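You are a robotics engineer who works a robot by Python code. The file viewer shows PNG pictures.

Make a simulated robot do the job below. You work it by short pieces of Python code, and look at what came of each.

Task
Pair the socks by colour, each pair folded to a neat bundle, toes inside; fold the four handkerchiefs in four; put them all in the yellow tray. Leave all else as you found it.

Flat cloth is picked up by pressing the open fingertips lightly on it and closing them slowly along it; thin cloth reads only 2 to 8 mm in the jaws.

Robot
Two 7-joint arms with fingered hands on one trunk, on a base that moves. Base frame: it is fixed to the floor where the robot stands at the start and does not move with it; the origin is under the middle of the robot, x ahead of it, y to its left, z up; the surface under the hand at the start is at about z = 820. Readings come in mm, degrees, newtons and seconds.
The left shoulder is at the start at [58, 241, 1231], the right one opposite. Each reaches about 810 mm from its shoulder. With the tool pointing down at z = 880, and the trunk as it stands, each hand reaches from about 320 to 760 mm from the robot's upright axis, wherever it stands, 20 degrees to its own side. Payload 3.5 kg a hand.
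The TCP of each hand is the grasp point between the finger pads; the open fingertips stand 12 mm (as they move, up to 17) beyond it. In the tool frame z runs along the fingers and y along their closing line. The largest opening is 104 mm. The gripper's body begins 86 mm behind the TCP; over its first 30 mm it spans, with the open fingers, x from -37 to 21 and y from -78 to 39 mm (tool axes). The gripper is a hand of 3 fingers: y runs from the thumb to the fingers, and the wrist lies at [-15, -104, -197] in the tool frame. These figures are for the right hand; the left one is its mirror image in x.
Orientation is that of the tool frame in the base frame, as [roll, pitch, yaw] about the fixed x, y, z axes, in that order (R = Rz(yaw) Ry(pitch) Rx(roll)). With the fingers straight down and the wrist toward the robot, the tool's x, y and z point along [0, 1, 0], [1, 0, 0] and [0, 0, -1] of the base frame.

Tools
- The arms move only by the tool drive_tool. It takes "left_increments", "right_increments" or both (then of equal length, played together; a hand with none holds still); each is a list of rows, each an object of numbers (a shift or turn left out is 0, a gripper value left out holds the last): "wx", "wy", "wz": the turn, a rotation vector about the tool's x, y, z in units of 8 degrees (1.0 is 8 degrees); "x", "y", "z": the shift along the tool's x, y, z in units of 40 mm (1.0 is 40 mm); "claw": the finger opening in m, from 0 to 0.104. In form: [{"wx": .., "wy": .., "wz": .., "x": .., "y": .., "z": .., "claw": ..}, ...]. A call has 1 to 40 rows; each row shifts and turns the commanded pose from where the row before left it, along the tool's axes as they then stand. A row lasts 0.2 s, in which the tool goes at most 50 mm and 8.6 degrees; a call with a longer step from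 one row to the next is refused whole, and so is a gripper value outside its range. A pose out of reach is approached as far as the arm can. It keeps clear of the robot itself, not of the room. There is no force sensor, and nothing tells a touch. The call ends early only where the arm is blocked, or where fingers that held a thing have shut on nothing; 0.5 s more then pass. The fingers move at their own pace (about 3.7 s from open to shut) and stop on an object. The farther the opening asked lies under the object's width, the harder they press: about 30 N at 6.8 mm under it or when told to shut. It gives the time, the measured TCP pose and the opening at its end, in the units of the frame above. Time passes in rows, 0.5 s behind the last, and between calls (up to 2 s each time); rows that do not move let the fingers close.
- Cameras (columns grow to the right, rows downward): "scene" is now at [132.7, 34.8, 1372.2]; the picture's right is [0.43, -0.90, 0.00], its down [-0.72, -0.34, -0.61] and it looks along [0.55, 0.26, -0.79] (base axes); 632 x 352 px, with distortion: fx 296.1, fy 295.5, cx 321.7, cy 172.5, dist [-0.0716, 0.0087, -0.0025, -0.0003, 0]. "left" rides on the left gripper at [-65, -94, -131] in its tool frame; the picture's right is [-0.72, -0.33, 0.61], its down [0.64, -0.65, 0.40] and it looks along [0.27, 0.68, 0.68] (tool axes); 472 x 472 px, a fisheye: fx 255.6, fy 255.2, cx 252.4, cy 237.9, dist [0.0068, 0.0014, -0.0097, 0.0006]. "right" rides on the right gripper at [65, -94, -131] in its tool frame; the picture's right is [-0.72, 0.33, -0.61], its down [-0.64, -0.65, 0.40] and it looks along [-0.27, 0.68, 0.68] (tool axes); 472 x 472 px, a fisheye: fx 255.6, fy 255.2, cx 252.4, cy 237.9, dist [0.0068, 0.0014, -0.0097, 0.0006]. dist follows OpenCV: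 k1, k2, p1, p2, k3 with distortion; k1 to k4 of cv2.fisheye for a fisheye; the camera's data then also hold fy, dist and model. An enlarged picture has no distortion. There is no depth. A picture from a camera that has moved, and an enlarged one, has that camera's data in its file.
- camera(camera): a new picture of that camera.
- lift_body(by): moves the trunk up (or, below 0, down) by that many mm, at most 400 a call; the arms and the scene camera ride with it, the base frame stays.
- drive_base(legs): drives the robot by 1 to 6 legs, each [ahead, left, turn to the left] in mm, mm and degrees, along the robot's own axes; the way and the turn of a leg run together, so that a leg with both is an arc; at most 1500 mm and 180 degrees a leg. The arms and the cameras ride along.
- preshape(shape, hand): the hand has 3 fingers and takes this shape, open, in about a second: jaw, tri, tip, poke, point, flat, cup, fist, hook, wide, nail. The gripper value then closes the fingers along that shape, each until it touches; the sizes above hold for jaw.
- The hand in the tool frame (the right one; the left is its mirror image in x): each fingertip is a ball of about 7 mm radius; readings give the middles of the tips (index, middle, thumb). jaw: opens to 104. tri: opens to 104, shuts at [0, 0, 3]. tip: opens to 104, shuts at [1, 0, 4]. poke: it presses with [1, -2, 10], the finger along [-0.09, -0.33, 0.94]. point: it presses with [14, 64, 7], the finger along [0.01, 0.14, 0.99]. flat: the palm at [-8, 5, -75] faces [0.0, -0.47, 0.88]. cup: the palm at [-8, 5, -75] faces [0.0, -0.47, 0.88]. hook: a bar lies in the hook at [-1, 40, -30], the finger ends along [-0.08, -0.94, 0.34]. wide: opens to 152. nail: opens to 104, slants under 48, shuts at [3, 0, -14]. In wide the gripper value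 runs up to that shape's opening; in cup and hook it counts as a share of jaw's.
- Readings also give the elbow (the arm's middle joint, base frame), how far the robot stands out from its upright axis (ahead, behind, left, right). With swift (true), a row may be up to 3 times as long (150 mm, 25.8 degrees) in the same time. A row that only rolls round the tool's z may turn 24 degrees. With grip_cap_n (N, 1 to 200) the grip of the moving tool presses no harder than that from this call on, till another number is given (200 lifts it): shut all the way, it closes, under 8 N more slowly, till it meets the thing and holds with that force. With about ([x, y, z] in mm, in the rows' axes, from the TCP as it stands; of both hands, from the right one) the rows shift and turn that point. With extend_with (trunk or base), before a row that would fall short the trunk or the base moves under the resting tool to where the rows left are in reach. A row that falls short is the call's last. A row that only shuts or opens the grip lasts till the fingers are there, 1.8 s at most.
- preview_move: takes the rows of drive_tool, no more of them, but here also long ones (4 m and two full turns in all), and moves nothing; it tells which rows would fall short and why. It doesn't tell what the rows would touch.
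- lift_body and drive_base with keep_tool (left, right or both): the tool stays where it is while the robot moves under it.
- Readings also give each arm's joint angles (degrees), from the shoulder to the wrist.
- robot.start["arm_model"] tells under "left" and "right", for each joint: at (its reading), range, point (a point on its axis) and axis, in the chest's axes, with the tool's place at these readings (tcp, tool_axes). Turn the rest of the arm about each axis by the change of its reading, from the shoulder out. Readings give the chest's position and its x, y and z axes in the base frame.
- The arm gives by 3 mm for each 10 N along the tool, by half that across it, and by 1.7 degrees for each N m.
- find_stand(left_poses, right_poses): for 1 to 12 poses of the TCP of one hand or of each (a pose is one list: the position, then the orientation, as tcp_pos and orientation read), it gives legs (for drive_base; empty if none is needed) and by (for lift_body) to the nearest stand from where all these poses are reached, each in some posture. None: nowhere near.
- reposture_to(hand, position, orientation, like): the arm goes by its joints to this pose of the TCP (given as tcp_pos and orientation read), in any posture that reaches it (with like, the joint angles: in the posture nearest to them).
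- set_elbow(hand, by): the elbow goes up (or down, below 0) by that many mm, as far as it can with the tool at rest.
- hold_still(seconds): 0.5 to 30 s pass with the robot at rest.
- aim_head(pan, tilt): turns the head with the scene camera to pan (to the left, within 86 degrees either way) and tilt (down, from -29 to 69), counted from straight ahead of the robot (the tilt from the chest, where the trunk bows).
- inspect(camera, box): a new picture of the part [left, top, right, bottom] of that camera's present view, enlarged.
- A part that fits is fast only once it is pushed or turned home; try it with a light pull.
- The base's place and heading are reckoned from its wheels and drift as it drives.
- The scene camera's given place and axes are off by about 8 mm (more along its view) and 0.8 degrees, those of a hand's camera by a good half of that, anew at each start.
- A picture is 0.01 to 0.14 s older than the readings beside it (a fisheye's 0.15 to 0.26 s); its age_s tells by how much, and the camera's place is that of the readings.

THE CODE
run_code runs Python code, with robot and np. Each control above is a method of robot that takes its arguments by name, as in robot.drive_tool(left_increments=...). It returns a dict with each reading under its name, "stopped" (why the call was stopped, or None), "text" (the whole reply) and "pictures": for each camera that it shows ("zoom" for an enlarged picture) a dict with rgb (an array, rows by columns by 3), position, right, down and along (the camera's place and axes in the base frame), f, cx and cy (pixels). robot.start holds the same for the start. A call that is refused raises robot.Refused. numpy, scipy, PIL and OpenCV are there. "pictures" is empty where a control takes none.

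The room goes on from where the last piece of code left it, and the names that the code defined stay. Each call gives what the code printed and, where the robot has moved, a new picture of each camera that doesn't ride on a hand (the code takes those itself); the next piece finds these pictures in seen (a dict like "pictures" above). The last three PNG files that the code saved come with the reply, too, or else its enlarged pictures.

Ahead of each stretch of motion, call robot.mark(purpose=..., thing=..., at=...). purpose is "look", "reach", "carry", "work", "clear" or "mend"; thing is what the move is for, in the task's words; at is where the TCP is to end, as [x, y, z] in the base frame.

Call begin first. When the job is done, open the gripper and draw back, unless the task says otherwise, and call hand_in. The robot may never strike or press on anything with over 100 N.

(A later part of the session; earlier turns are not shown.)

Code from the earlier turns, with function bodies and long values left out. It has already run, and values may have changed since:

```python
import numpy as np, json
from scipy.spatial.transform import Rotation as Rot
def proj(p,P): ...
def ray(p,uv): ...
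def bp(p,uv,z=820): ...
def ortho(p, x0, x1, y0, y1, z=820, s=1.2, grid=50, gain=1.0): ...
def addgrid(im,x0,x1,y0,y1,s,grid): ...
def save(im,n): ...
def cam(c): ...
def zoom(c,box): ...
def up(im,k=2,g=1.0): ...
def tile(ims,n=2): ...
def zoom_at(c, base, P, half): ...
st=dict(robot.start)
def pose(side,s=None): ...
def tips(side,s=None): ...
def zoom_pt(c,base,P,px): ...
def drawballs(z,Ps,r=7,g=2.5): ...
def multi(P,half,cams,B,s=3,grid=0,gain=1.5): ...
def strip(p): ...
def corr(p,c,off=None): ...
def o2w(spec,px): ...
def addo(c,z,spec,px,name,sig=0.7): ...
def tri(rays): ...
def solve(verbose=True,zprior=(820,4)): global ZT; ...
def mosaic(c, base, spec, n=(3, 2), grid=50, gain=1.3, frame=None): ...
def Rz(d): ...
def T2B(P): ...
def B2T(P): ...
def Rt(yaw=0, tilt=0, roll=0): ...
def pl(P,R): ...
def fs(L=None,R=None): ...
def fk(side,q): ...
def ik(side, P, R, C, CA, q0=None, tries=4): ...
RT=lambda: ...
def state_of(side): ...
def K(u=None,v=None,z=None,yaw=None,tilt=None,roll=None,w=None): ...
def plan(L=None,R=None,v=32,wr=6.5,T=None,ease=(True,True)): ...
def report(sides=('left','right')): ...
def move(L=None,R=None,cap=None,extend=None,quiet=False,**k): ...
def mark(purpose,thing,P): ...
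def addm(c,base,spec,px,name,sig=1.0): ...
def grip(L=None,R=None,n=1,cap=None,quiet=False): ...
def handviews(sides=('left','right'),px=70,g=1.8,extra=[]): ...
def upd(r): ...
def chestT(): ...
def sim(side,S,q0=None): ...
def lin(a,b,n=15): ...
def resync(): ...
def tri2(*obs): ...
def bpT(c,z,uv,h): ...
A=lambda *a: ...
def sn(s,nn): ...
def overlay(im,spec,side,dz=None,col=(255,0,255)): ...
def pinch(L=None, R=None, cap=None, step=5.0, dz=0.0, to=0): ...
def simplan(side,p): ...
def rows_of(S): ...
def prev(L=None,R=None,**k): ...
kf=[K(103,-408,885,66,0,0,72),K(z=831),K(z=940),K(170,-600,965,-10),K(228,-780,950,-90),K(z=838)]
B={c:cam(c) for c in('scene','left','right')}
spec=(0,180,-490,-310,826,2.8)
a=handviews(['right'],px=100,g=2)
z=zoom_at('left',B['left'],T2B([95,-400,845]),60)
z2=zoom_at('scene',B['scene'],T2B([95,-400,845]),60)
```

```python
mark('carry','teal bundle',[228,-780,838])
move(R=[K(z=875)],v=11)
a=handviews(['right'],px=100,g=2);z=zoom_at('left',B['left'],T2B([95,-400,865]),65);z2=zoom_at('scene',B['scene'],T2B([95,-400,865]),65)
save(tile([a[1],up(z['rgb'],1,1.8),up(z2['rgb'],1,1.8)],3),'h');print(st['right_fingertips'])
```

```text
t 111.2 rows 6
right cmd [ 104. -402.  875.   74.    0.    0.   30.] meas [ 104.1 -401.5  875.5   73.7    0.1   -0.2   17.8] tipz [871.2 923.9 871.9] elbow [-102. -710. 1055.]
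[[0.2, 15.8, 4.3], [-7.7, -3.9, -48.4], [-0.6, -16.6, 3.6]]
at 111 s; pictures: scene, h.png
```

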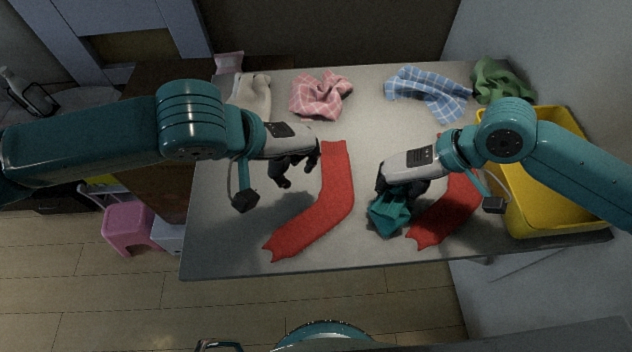

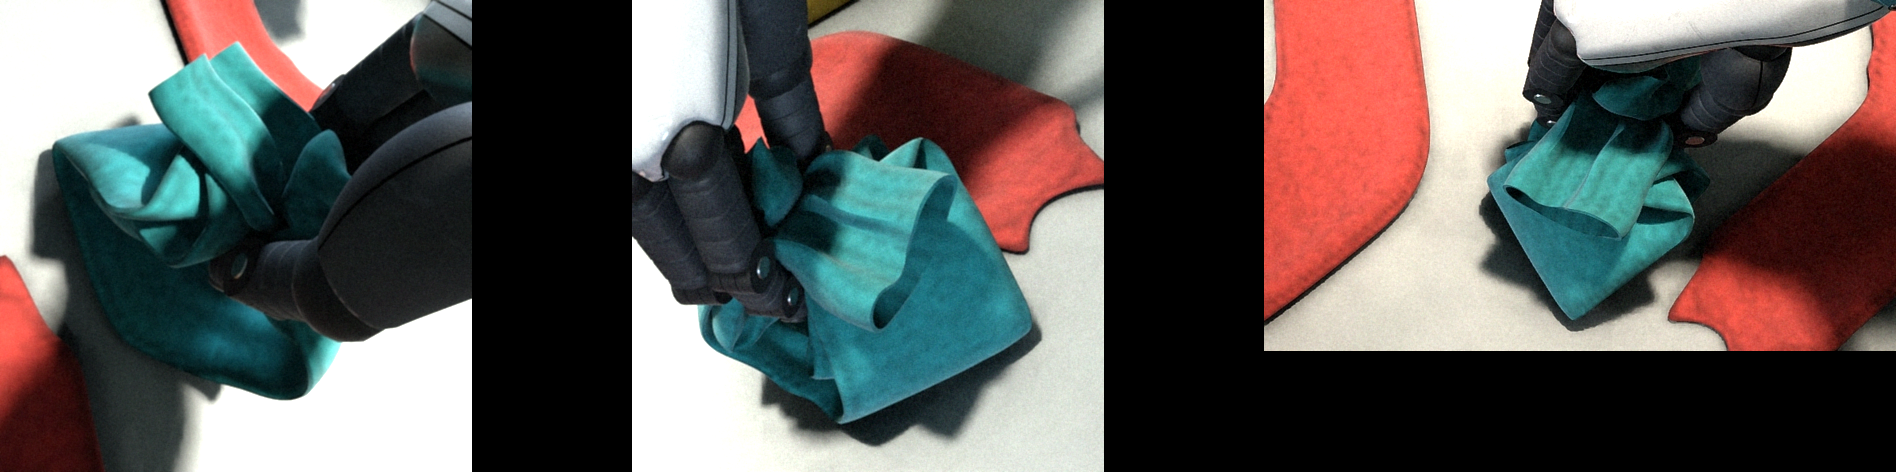

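```python
kf=[K(110,-405,930,60),K(150,-470,968,0),K(195,-640,972,-55,4),K(206,-786,960,-73,10)]
prev(R=kf)
move(R=kf,v=30,wr=7);print(st['stands out'])
B={c:cam(c) for c in('scene','left','right')}
a=handviews(['right'],px=140,g=1.6)
save(tile([a[0],a[1],up(zoom('scene',[450,60,632,220])['rgb'],1,1.6)],3),'h')
```

```text
26 rows ['every row is in reach']
right max err 0.4 elbow v min -735.0 end [-113. -735. 1085.] q [  31.   57.  -20.  102.   14. -102.   83.]
t 116.7 rows 25
right cmd [ 206. -786.  960.  -73.   10.    0.   30.] meas [ 205.9 -785.6  959.9  -72.7   10.    -0.1   17.6] tipz [ 958.4 1006.9  953.5] elbow [-113. -734. 1082.]
[520.0, 240.0, 450.0, 580.0]
at 117 s; pictures: scene, h.png
```

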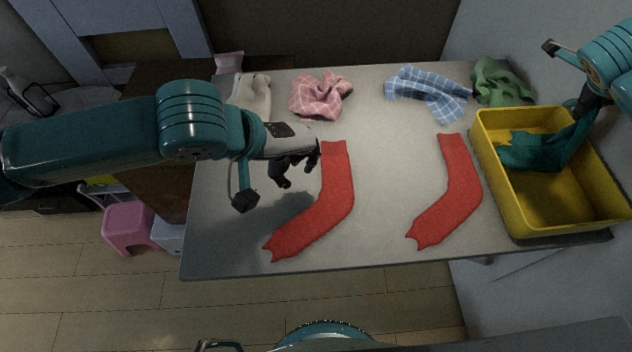

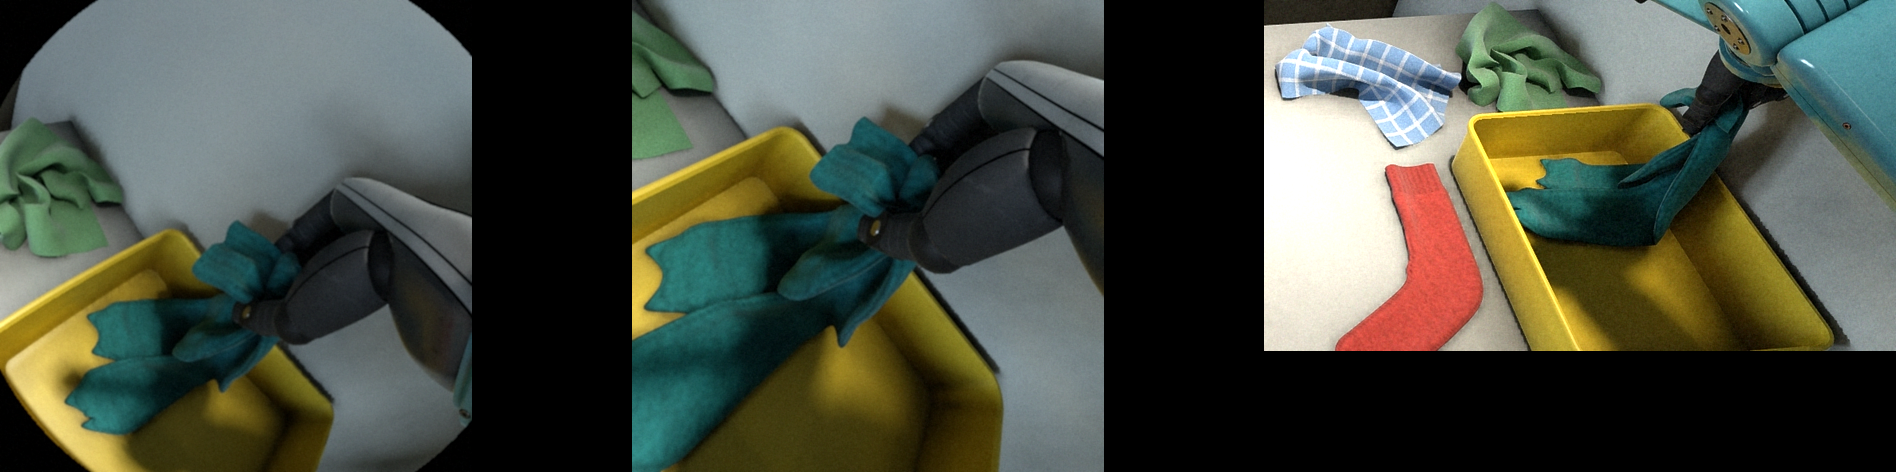

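```python
kf=[K(200,-730,1050,-55,15),K(190,-680,1170,-25,30),K(130,-450,1150,10,30)]
prev(R=kf)
kf2=[K(200,-730,1050,-55,15),K(200,-680,1170,-25,20),K(190,-450,1150,30,15)]
prev(R=kf2)
```

```text
18 rows ['right hand would fall short: row 12, 13, 14, 15, 16, 17, 18 (row 12: joint 4 at its end (1 is at the shoulder); short by 6.0 mm and 1.0 degrees; the last pose is in reach with the trunk moved by -200.0 mm; with extend_with the robot looks for a place from which the rows are in reach)']
  at right [ 175. -620. 1166.  -12.   30.    0.]
right max err 58.7 elbow v min -788.0 end [ -90. -765. 1254.] q [104.  71. -76. 142.  61. -71.  64.]
18 rows ['every row is in reach']
right max err 0.3 elbow v min -774.0 end [ -42. -716. 1125.] q [ 57.  51. -21. 131.  66. -87.  26.]
at 117 s; pictures: scene
```

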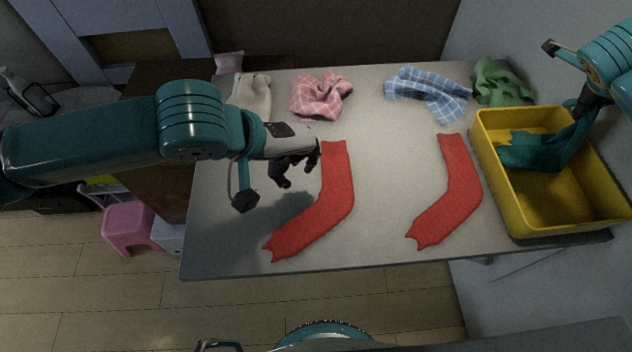

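```python
for kf in ([K(215,-730,1050,-70,15),K(225,-670,1160,-60,20),K(215,-560,1160,-30,20),K(200,-440,1140,10,15)],[K(225,-730,1050,-65,20),K(250,-670,1160,-50,30),K(240,-560,1160,-25,30),K(220,-440,1140,0,25)]):
    prev(R=kf)
```

```text
20 rows ['every row is in reach']
right max err 0.4 elbow v min -754.0 end [ -50. -740. 1279.] q [113.  62. -92. 135.  57. -72.  71.]
17 rows ['every row is in reach']
right max err 0.4 elbow v min -747.0 end [ -15. -714. 1186.] q [ 79.  53. -60. 139.  34. -93.  71.]
at 117 s; pictures: scene
```

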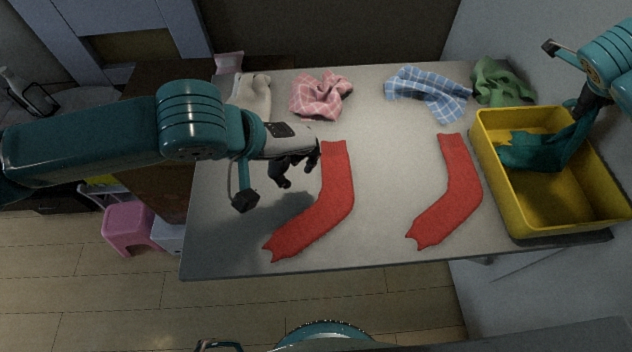

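```python
mark('mend','teal socks',[215,-440,1135])
move(R=[K(222,-735,1050,-65,18,0,0),K(240,-675,1165,-50,28),K(235,-560,1168,-25,28),K(215,-440,1135,0,20)],cap=25,v=32);print(st['stands out'])
B={c:cam(c) for c in('scene','left','right')}
a=handviews(['right'],px=140,g=1.6)
z=zoom_at('left',B['left'],T2B([215,-440,950]),130)
save(tile([a[0],a[1],up(B['left']['rgb'],1,1.4),up(zoom('scene',[340,0,560,220])['rgb'],1,1.6)],2),'h')
```

```text
t 121.2 rows 17
right cmd [ 215. -440. 1135.    0.   20.    0.    0.] meas [ 215.2 -439.3 1135.    -0.    20.    -0.2    5.6] tipz [1134.7 1190.  1132.9] elbow [  -3. -693. 1150.]
[510.0, 240.0, 450.0, 520.0]
at 123 s; pictures: scene, h.png
```

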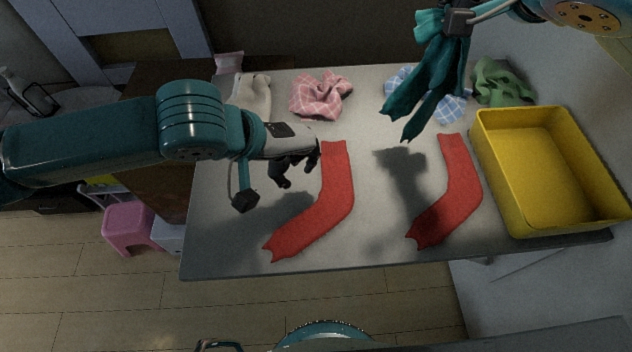

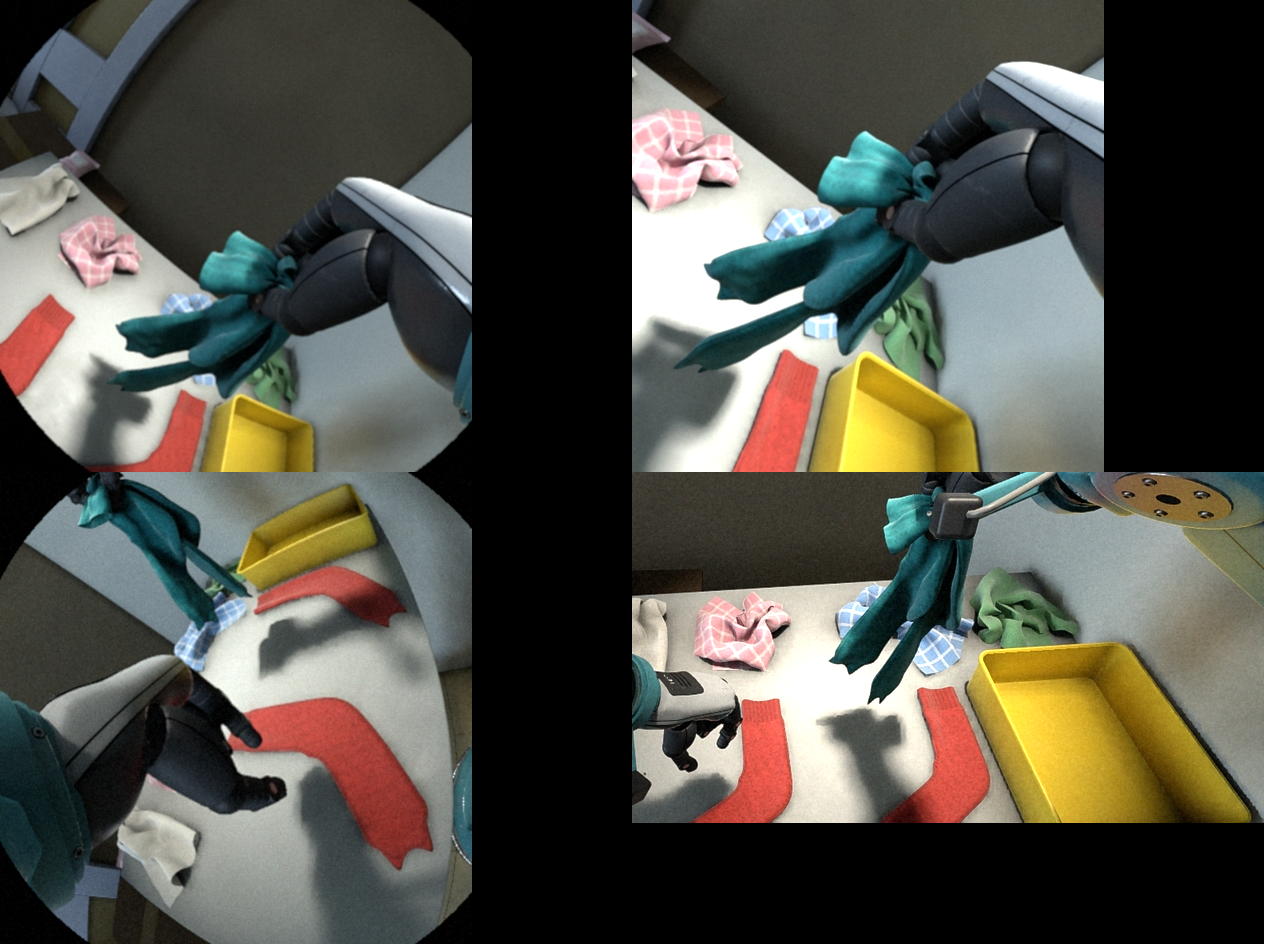

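```python
z1=zoom('left',[60,0,260,170]);z2=zoom('scene',[370,0,490,75]);z3=zoom('scene',[370,60,490,150]);z4=zoom('right',[170,215,330,400])
save(up(tile([z['rgb'] for z in(z1,z2,z4,z3)],2),1.3,2.0),'h')
```

```text
at 126 s; pictures: h.png
```

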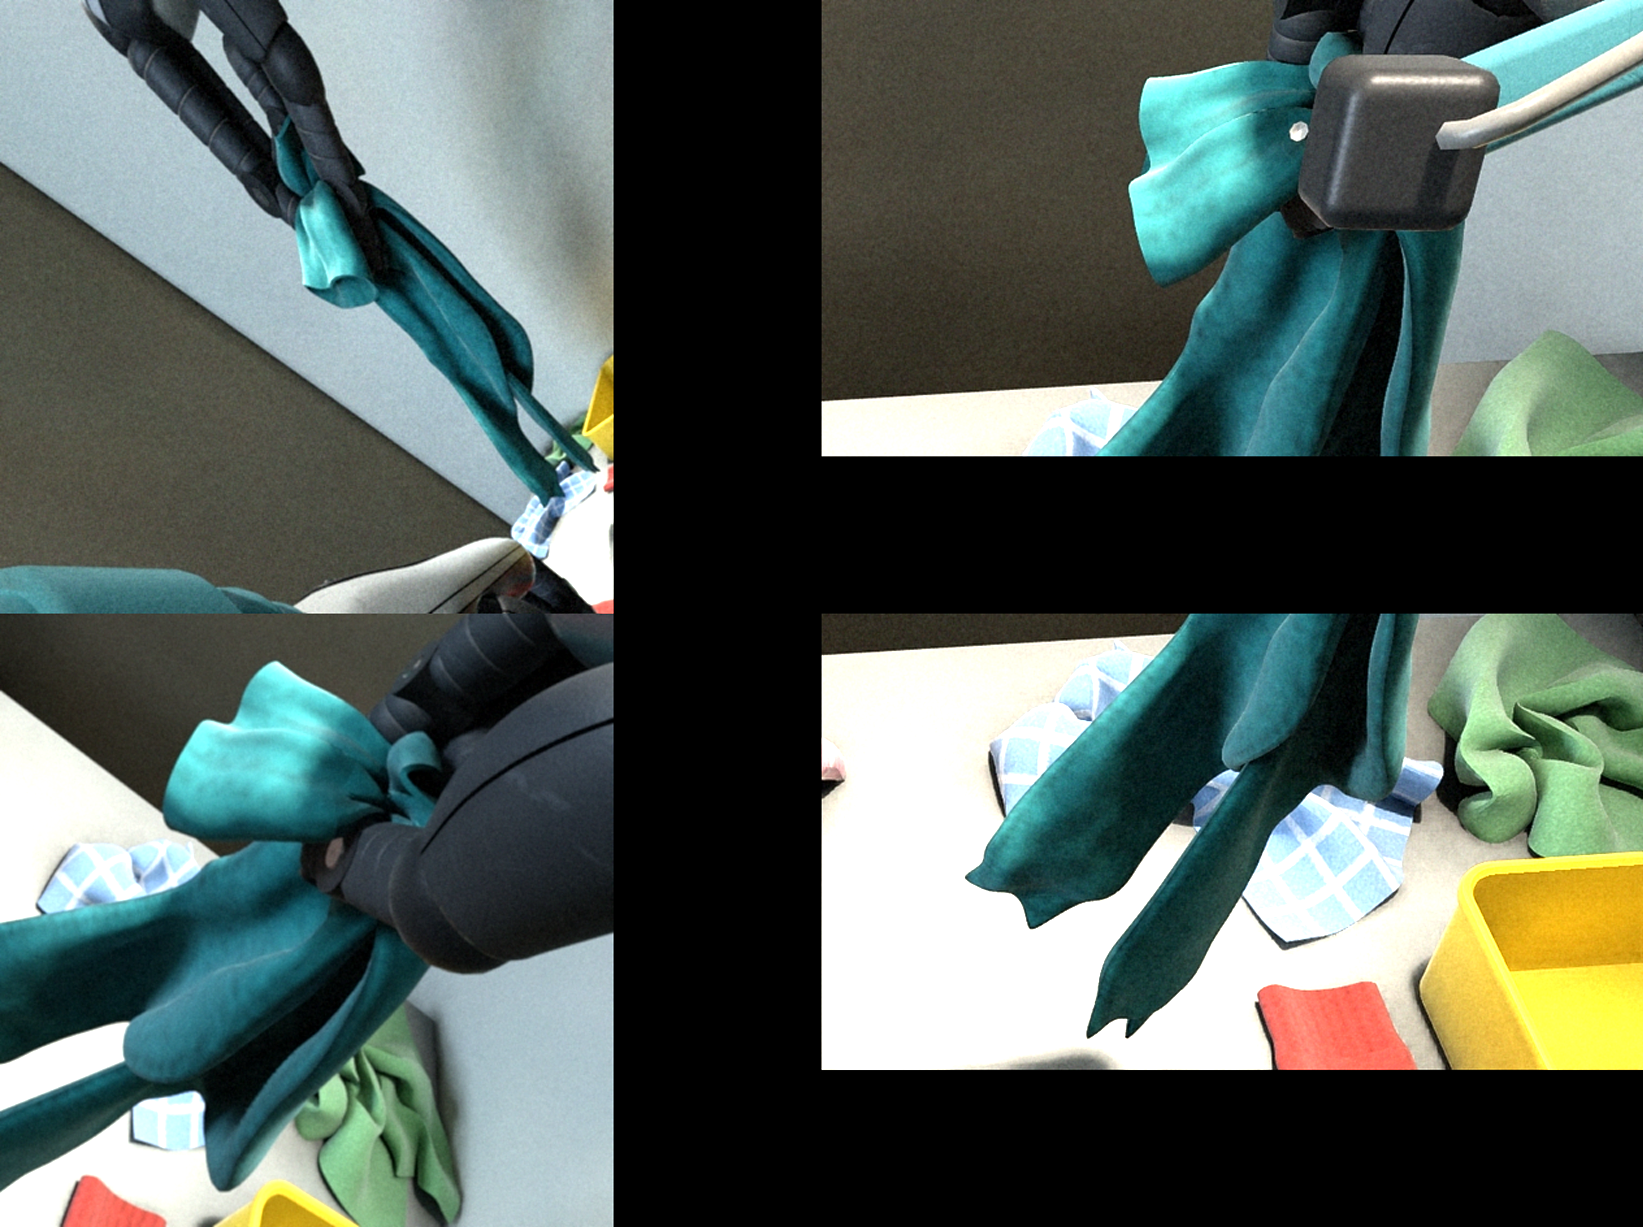

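```python
k=1/1.3
A=lambda x,y,i=0,j=0:np.array([x-i*821.6,y-j*613.6])*k
z5=zoom('right',[95,290,255,420]);save(up(z5['rgb'],1.3,2.0),'h')
print('upper toe',tri2(('left',z1,A(548,500)),('scene',z3,A(1000,900,1,1))))
print('lower toe',tri2(('left',z1,A(597,470)),('scene',z3,A(1108,1036,1,1))))
print('heel1',tri2(('right',z4,A(135,1060,0,1)),('scene',z3,A(1235,762,1,1))))
print('heel2',tri2(('right',z4,A(222,1188,0,1)),('scene',z3,A(1385,797,1,1))))
R_=B['right']
print('upper toe',tri2(('right',R_,(122,340)),('scene',z3,A(1000,900,1,1))),'lower',tri2(('right',R_,(112,385)),('scene',z3,A(1108,1036,1,1))))
```

```text
upper toe (array([ 234.6, -399.5,  949.4]), np.float64(2.2))
lower toe (array([ 183.3, -431.4,  932.1]), np.float64(0.5))
heel1 (array([ 211.1, -457.5, 1035.4]), np.float64(2.5))
heel2 (array([ 193.5, -499. , 1033.6]), np.float64(0.5))
upper toe (array([ 241.4, -404.2,  942.1]), np.float64(3.5)) lower (array([ 182.6, -425.8,  935.8]), np.float64(4.8))
at 127 s; pictures: h.png
```

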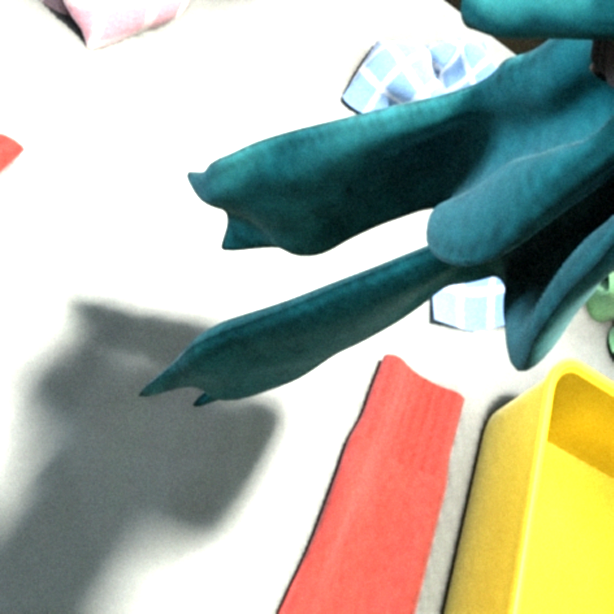

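```python
kf=[K(165,-440,1030,0,12),K(205,-440,945,0,6),K(255,-440,885,0,0),K(272,-440,850)]
prev(R=kf)
move(R=kf,v=26)
grip(R=50,quiet=True)
move(R=[K(274,-446,885),K(262,-500,935,5,0,0,30)],v=[14,22])
B={c:cam(c) for c in('scene','left','right')}
spec=(60,380,-560,-300,828,1.9)
save(np.hstack([mosaic(c,B[c],spec,n=(1,2),frame=T2B,gain=1.4,grid=20) for c in B]),'o')
```

```text
12 rows ['every row is in reach']
right max err 6.9 elbow v min -715.0 end [ -22. -660. 1068.] q [ 53.  39. -66.  99.  26. -67.  59.]
t 129.9 rows 14
right cmd [ 272. -440.  850.    0.    0.    0.    0.] meas [ 272.1 -439.7  849.7   -0.    -0.1   -0.2    5.6] tipz [848.4 909.  849.1] elbow [ -26. -656. 1059.]
t 133.3 rows 8
right cmd [ 262. -500.  935.    5.    0.    0.   30.] meas [ 262.  -499.6  935.8    5.     0.1   -0.2   28.4] tipz [932.2 982.9 934.3] elbow [ -46. -712. 1110.]
at 133 s; pictures: scene, o.png
```

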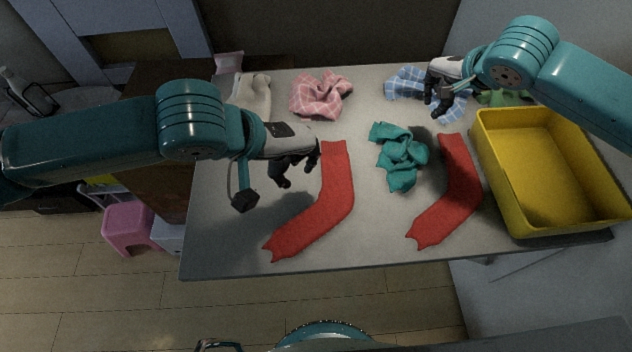

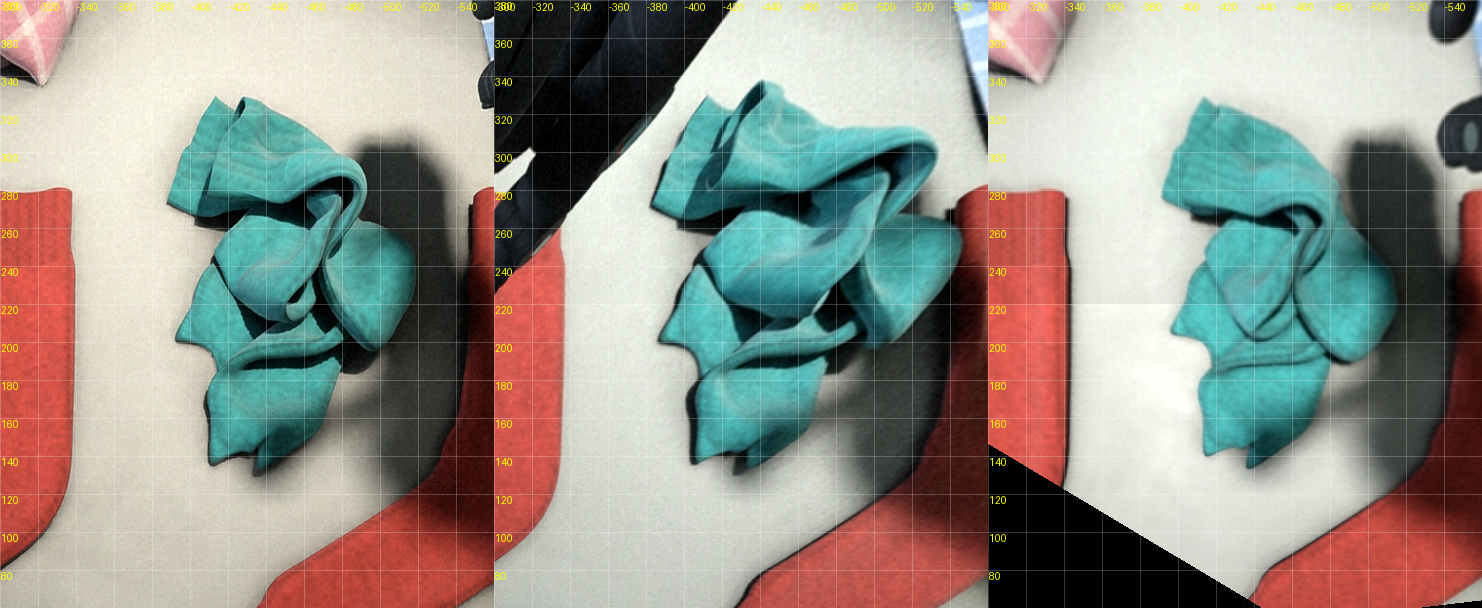

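```python
mark('mend','teal socks, cuffs',[291,-424,831])
move(R=[K(288,-432,900,-22,0,0,36),K(291,-423,865,-25),K(z=830.5)],v=[22,15,11])
pinch(R=0,cap=25,dz=-1)
a=handviews(['right'],px=80,g=1.6)
move(R=[K(285,-428,890),K(255,-435,990,-15,8)],v=[16,28])
b=handviews(['right'],px=140,g=1.6)
z=zoom_at('left',B['left'],T2B([250,-435,910]),100)
save(tile([a[1],b[1],up(z['rgb'],1,1.6),up(zoom('scene',[340,40,500,200])['rgb'],1,1.6)],2),'h')
```

```text
t 136.0 rows 12
right cmd [ 291.  -423.   830.5  -25.     0.     0.    36. ] meas [ 291.3 -422.3  833.   -24.7   -0.    -0.1   37.8] tipz [828.7 880.1 831.4] elbow [   1. -597. 1043.]
t 138.1
right cmd [ 291.  -423.   829.5  -25.     0.     0.     0. ] meas [ 291.2 -421.9  832.4  -24.7    0.     0.     8.6] tipz [829.4 891.1 829.9] elbow [   1. -597. 1042.]
t 141.1 rows 9
right cmd [ 255. -435.  990.  -15.    8.    0.    0.] meas [ 254.5 -434.1  991.   -15.     8.2    0.1    7.2] tipz [ 989.8 1048.8  987.2] elbow [   2. -654. 1093.]
at 142 s; pictures: scene, h.png
```

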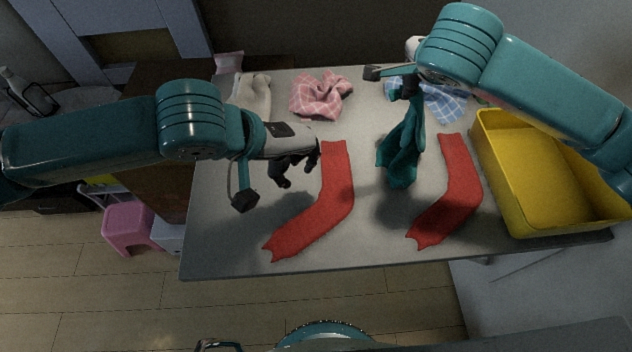

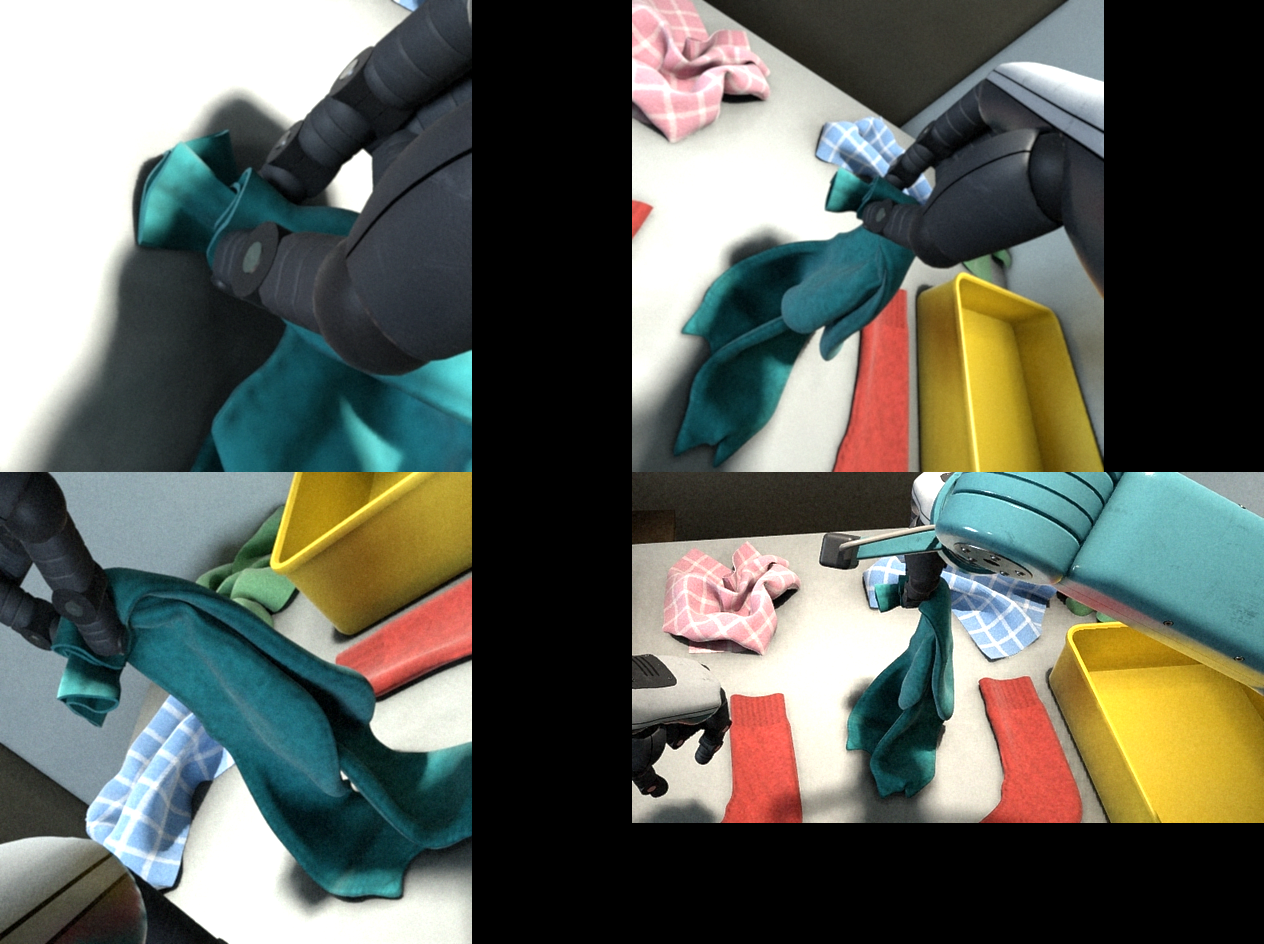

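```python
move(R=[K(215,-435,1130,0,20)],v=30)
B={c:cam(c) for c in('scene','left','right')}
z1=zoom('left',[60,0,280,190]);z2=zoom('scene',[340,0,500,90]);z3=zoom('scene',[340,80,500,170]);z4=zoom('right',[90,230,320,430])
save(up(tile([z['rgb'] for z in(z1,z2,z4,z3)],2),1.3,1.8),'h')
```

```text
t 143.3 rows 7
right cmd [ 215. -435. 1130.    0.   20.    0.    0.] meas [ 214.7 -434.3 1130.6   -0.    19.8   -0.2    6.8] tipz [1130.9 1185.2 1125.7] elbow [  -1. -690. 1149.]
at 145 s; pictures: scene, h.png
```

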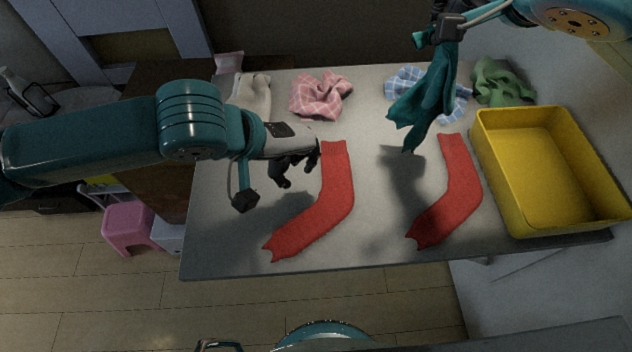

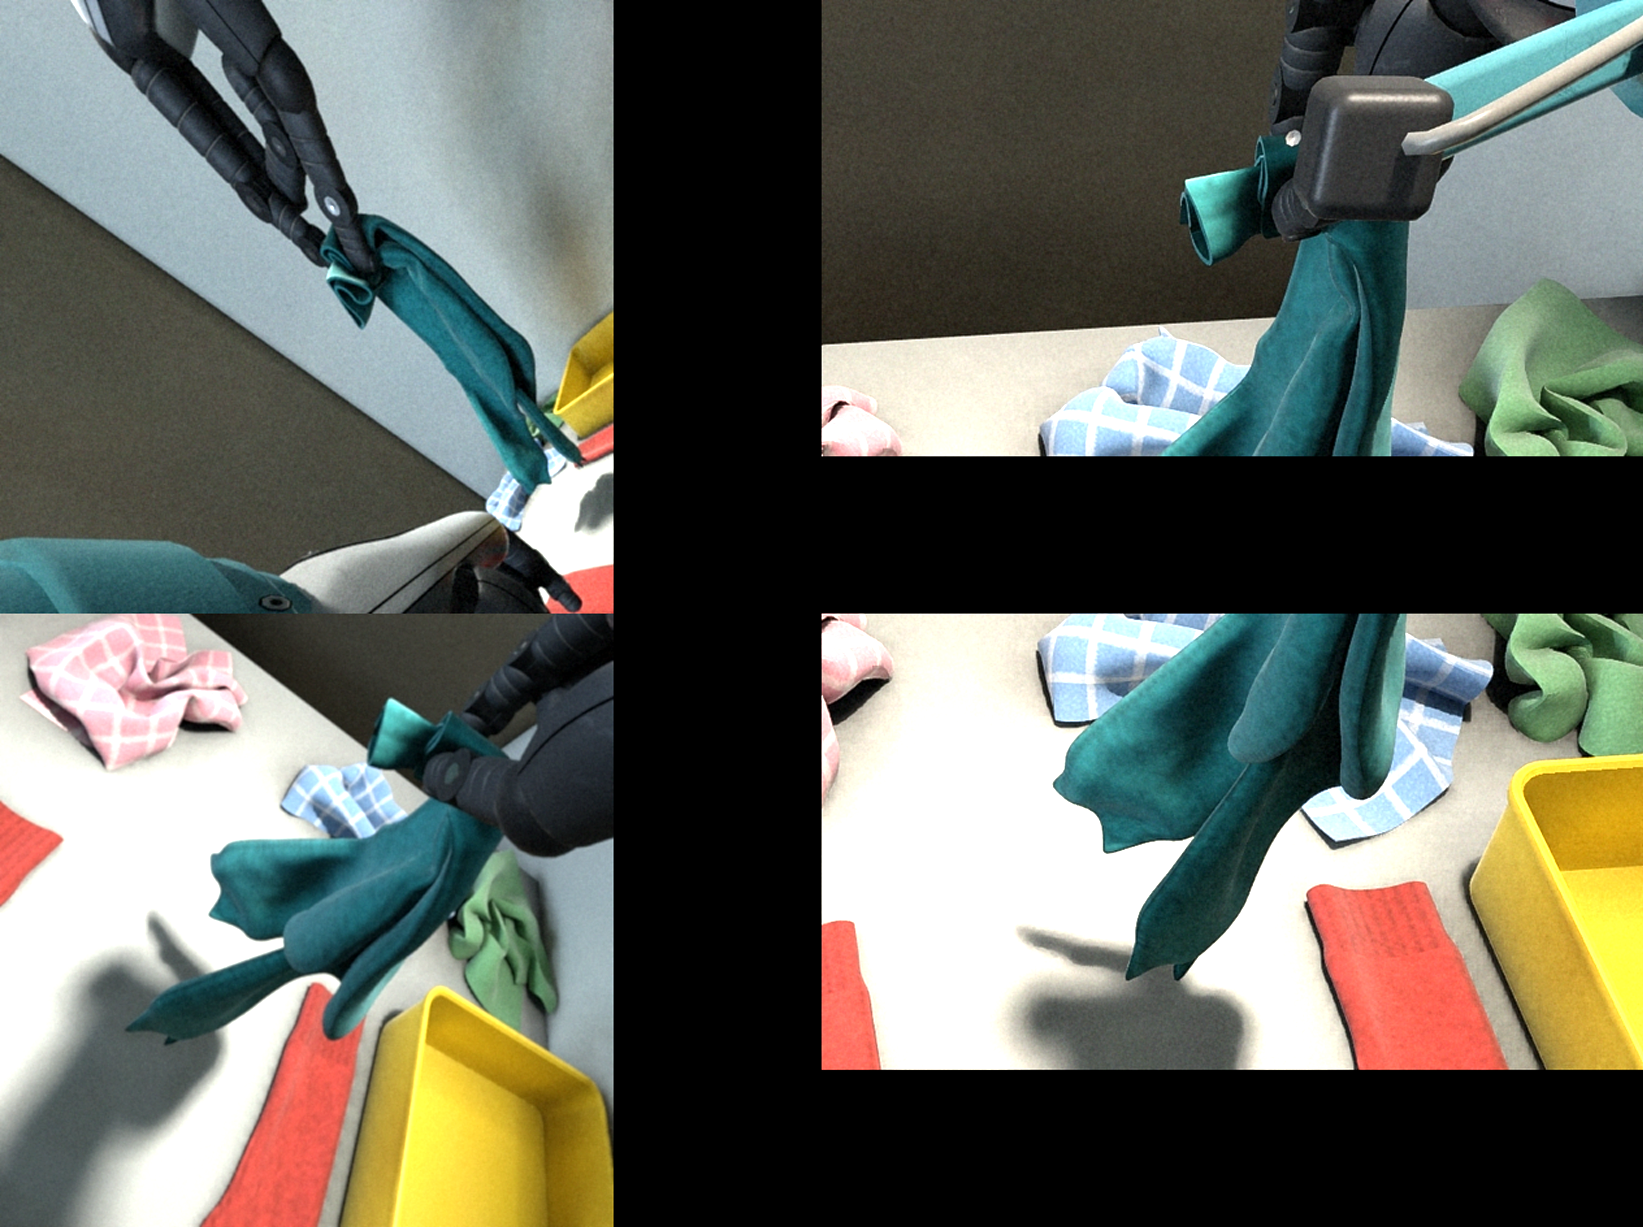

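```python
for nm,s_,r_ in (('A1',(1055,785),(213,860)),('A2',(1105,850),(210,915)),('B1',(1128,978),(128,1030)),('B2',(1178,978),(165,1043)),('heelA',(1245,760),(300,965)),('heelB',(1365,797),(335,1038))):
    print(nm,tri2(('scene',z3,A(*s_,1,1)),('right',z4,A(*r_,0,1))))
print('A',tri2(('scene',z3,A(1105,850,1,1)),('left',z1,A(550,482))),'B',tri2(('scene',z3,A(1128,978,1,1)),('left',z1,A(580,464))))
print('heelA',tri2(('scene',z3,A(1245,760,1,1)),('left',z1,A(520,395))),'heelB',tri2(('scene',z3,A(1365,797,1,1)),('left',z1,A(535,365))))
```

```text
A1 (array([ 262.8, -412.9,  927.2]), np.float64(2.4))
A2 (array([ 245.9, -433.2,  906.1]), np.float64(1.7))
B1 (array([ 184.6, -428.2,  903.4]), np.float64(0.6))
B2 (array([ 188.1, -450. ,  896. ]), np.float64(0.1))
heelA (array([ 193.6, -450.6, 1010.4]), np.float64(5.4))
heelB (array([ 177.3, -482.4, 1007.1]), np.float64(1.5))
A (array([ 245.4, -434.1,  901.6]), np.float64(4.2)) B (array([ 181.3, -425.2,  909.7]), np.float64(0.8))
heelA (array([ 203.8, -453.3,  995.1]), np.float64(3.1)) heelB (array([ 186.8, -487.8,  995.7]), np.float64(0.0))
at 145 s; pictures: none, as the robot has not moved
```

```python
kf=[K(320,-412,1085,30,18),K(335,-410,1050,40,15),K(285,-408,985,55,8),K(225,-402,930,70,3)]
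prev(R=kf+[K(160,-395,880,85,0),K(95,-388,840,95,0)])
move(R=kf,v=[30,16,24,24])
B={c:cam(c) for c in('scene','left','right')}
z=zoom_at('left',B['left'],T2B([280,-420,860]),110);a=handviews(['right'],px=170,g=1.5)
save(tile([a[0],up(z['rgb'],1,1.5),up(zoom('scene',[320,60,480,200])['rgb'],1,1.5)],3),'h')
```

```text
18 rows ['every row is in reach']
right max err 0.3 elbow v min -701.0 end [ -61. -701. 1075.] q [ 47.  50. -66. 109.  84. -59. -49.]
t 149.4 rows 16
right cmd [ 225. -402.  930.   70.    3.    0.    0.] meas [ 224.5 -401.4  930.8   70.1    3.2    0.1    6.8] tipz [928.6 989.3 928.4] elbow [ -21. -685. 1100.]
at 149 s; pictures: scene, h.png
```

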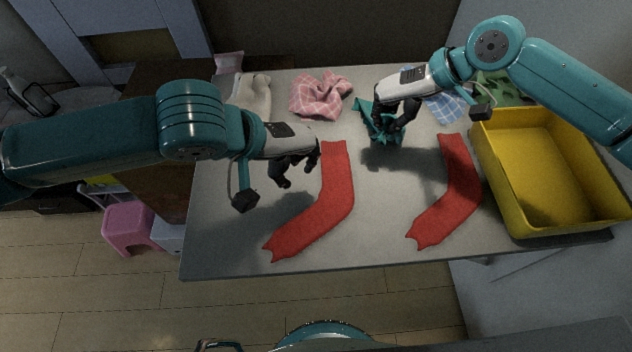

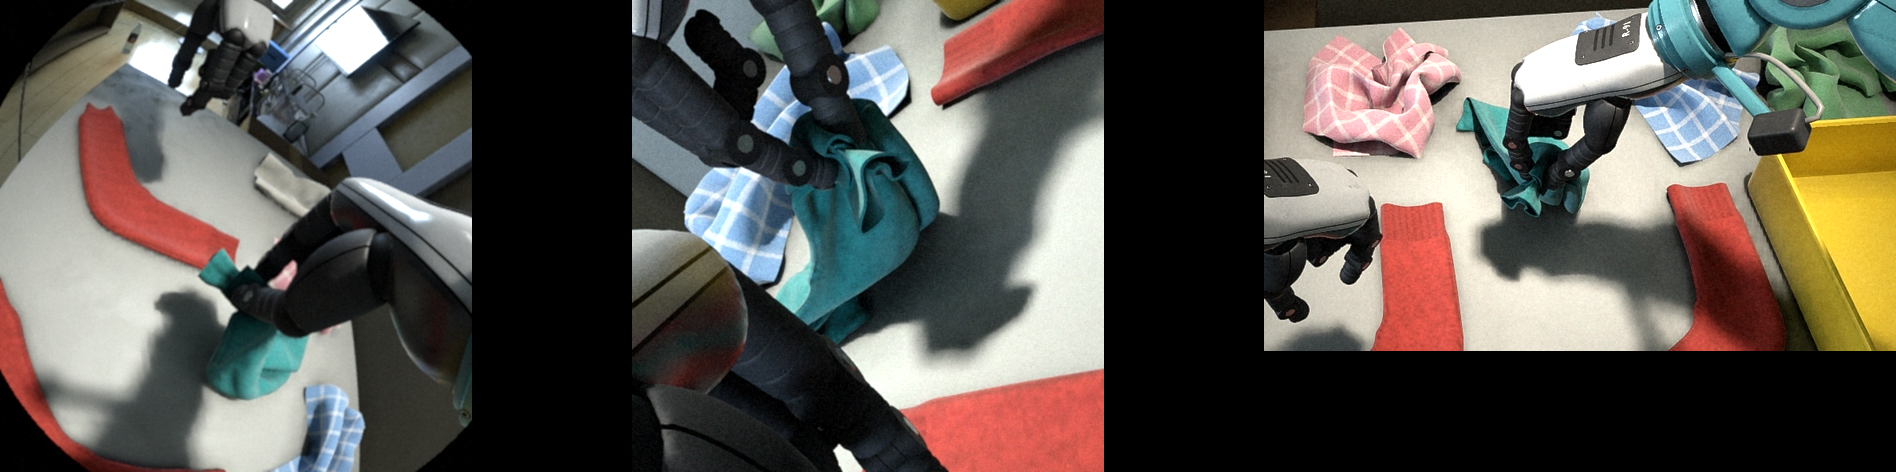

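```python
move(R=[K(160,-395,880,85,0),K(92,-388,840,95,0)],v=22)
B={c:cam(c) for c in('scene','left','right')}
spec=(40,440,-560,-280,826,1.8)
save(np.hstack([mosaic(c,B[c],spec,n=(1,2),frame=T2B,gain=1.4,grid=20) for c in B]),'o')
```

```text
t 151.7 rows 9
right cmd [  92. -388.  840.   95.    0.    0.    0.] meas [  91.4 -387.4  840.8   95.1    0.1    0.1    6.6] tipz [838.1 899.5 839.1] elbow [ -64. -701. 1073.]
at 152 s; pictures: scene, o.png
```

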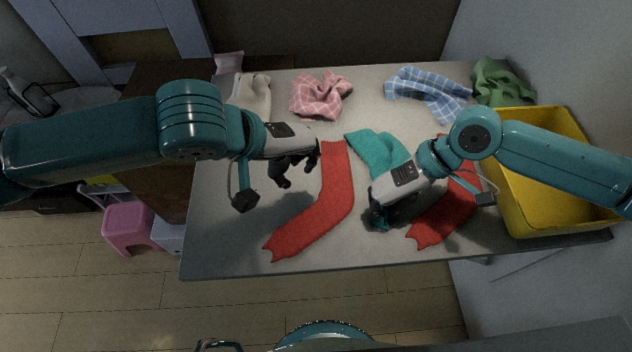

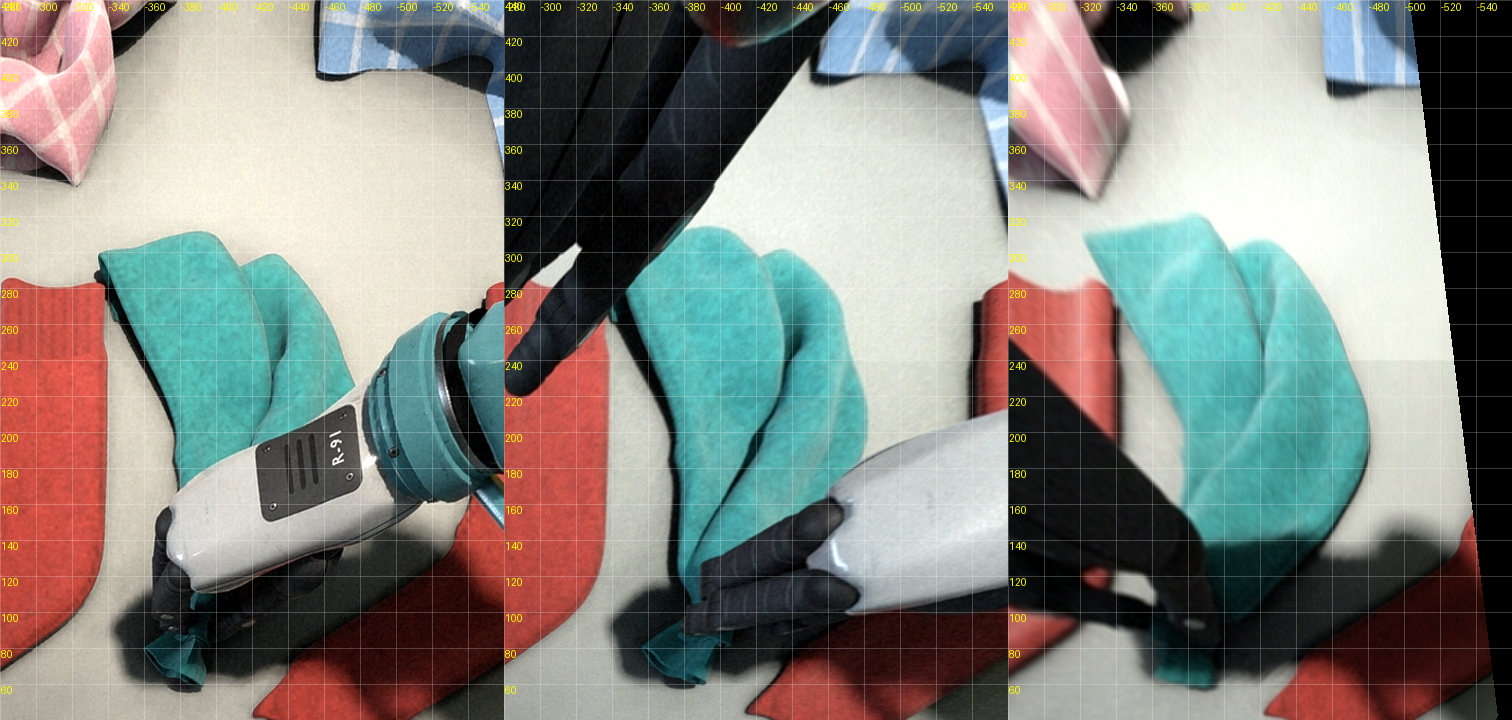

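```python
move(R=[K(z=833)],v=8,quiet=True)
grip(R=36,quiet=True)
move(R=[K(96,-392,870),K(170,-500,945,45,0,0,30)],v=[14,28])
B={c:cam(c) for c in('scene','left','right')}
spec=(40,360,-520,-300,826,2.4)
save(np.hstack([mosaic(c,B[c],spec,n=(1,2),frame=T2B,gain=1.3,grid=20) for c in B]),'o')
```

```text
t 156.5 rows 12
right cmd [ 170. -500.  945.   45.    0.    0.   30.] meas [ 170.  -499.8  945.6   44.9    0.3    0.2   29.8] tipz [941.8 992.3 942.5] elbow [-111. -762. 1148.]
at 156 s; pictures: scene, o.png
```

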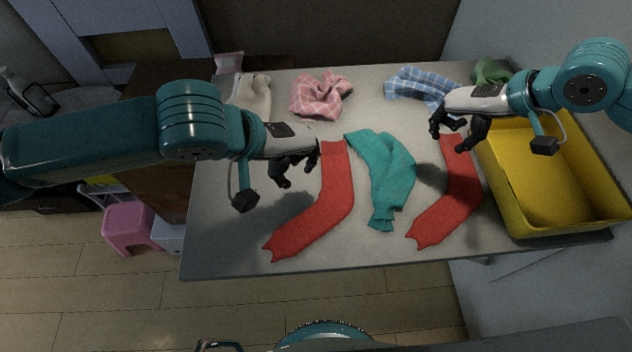

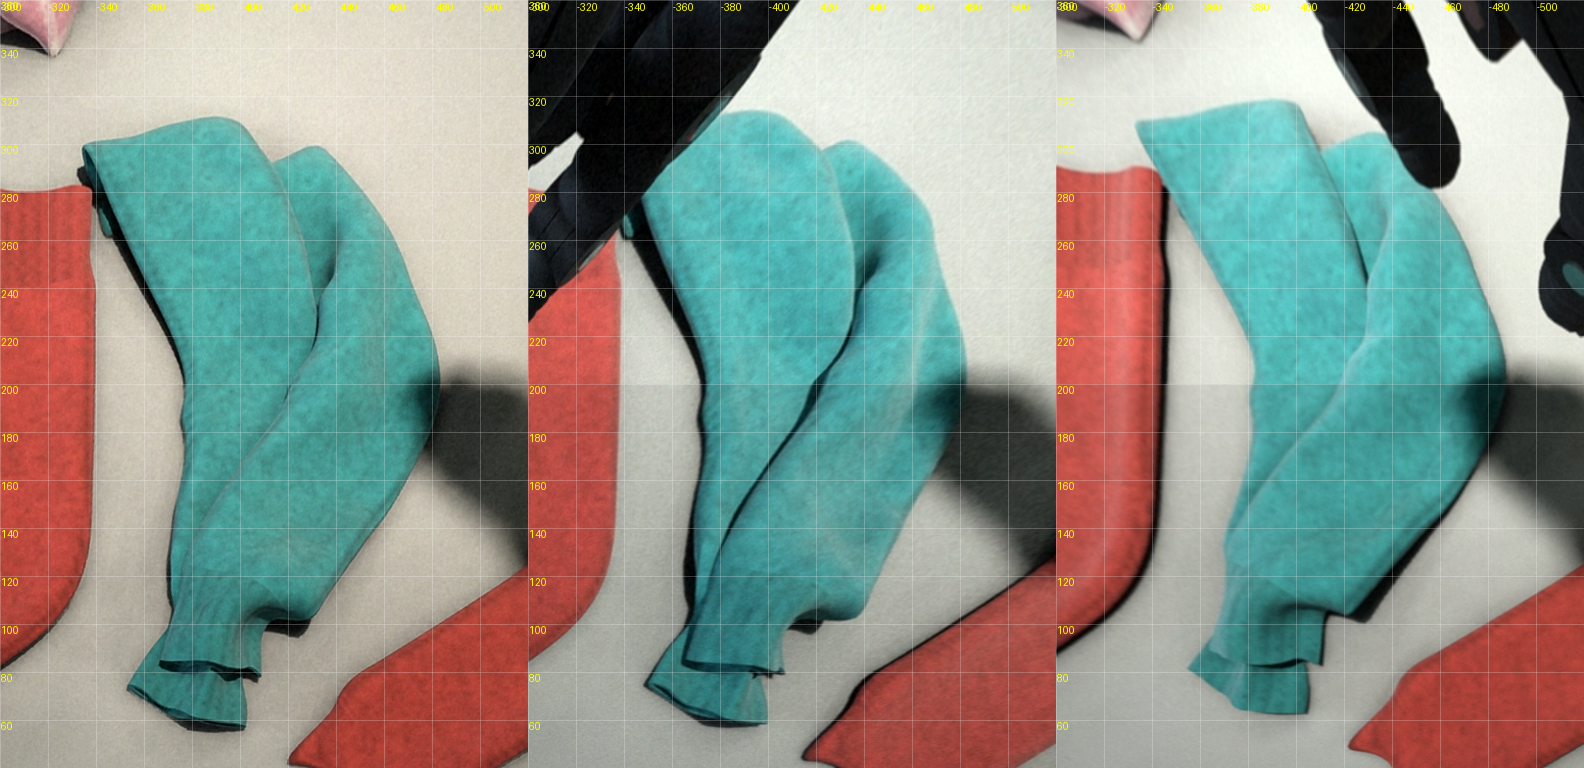

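```python
gl=np.array([47,-455.]);gr=np.array([254,-575.])
for yl in (-60,-70):
  prev(L=[K(*gl,875,yl,0,0,30),K(z=830),K(z=940),K(gl[0]+4,gl[1]+268,940),K(z=835)],R=[K(*gr,875,-5,0,0,27),K(z=830),K(z=940),K(gr[0]+3,gr[1]+269,940),K(z=835)])
```

```text
26 rows ['every row is in reach']
right max err 0.5 elbow v min -762.0 end [   9. -553. 1033.] q [ 52.  17. -69.  90.  14. -80.  71.]
26 rows ['every row is in reach']
right max err 0.5 elbow v min -762.0 end [   9. -553. 1033.] q [ 52.  17. -69.  90.  14. -80.  71.]
at 156 s; pictures: scene
```

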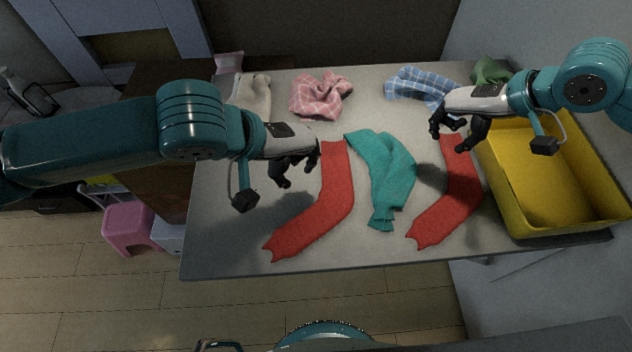

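```python
mark('reach','red sock',[*gr,830])
move(L=[K(*gl,868,-60,0,0,30)],R=[K(*gr,872,-5,0,0,27)],v=28);print(st['stands out'])
B={c:cam(c) for c in('scene','left','right')}
spec=(-10,310,-640,-380,824,2.0)
save(np.hstack([overlay(overlay(mosaic(c,B[c],spec,n=(1,2),frame=T2B,gain=1.3,grid=20),spec,'left'),spec,'right') for c in B]),'o')
spec=(-10,310,-370,-110,824,2.0)
save(np.hstack([mosaic(c,B[c],spec,n=(1,2),frame=T2B,gain=1.3,grid=20) for c in('scene','right')]),'s')
```

```text
t 159.0 rows 11
left cmd [  47. -455.  868.  -60.    0.    0.   30.] meas [  46.2 -455.2  868.1  -60.1   -0.3    0.1   28.4] tipz [864.6 914.7 865.3] elbow [  30.  -79. 1060.]
right cmd [ 254. -575.  872.   -5.    0.    0.   27.] meas [ 254.  -574.6  873.    -4.8   -0.2   -0.1   27.6] tipz [869.3 919.8 869.8] elbow [ -87. -729. 1094.]
[570.0, 240.0, 300.0, 560.0]
at 159 s; pictures: scene, o.png, s.png
```

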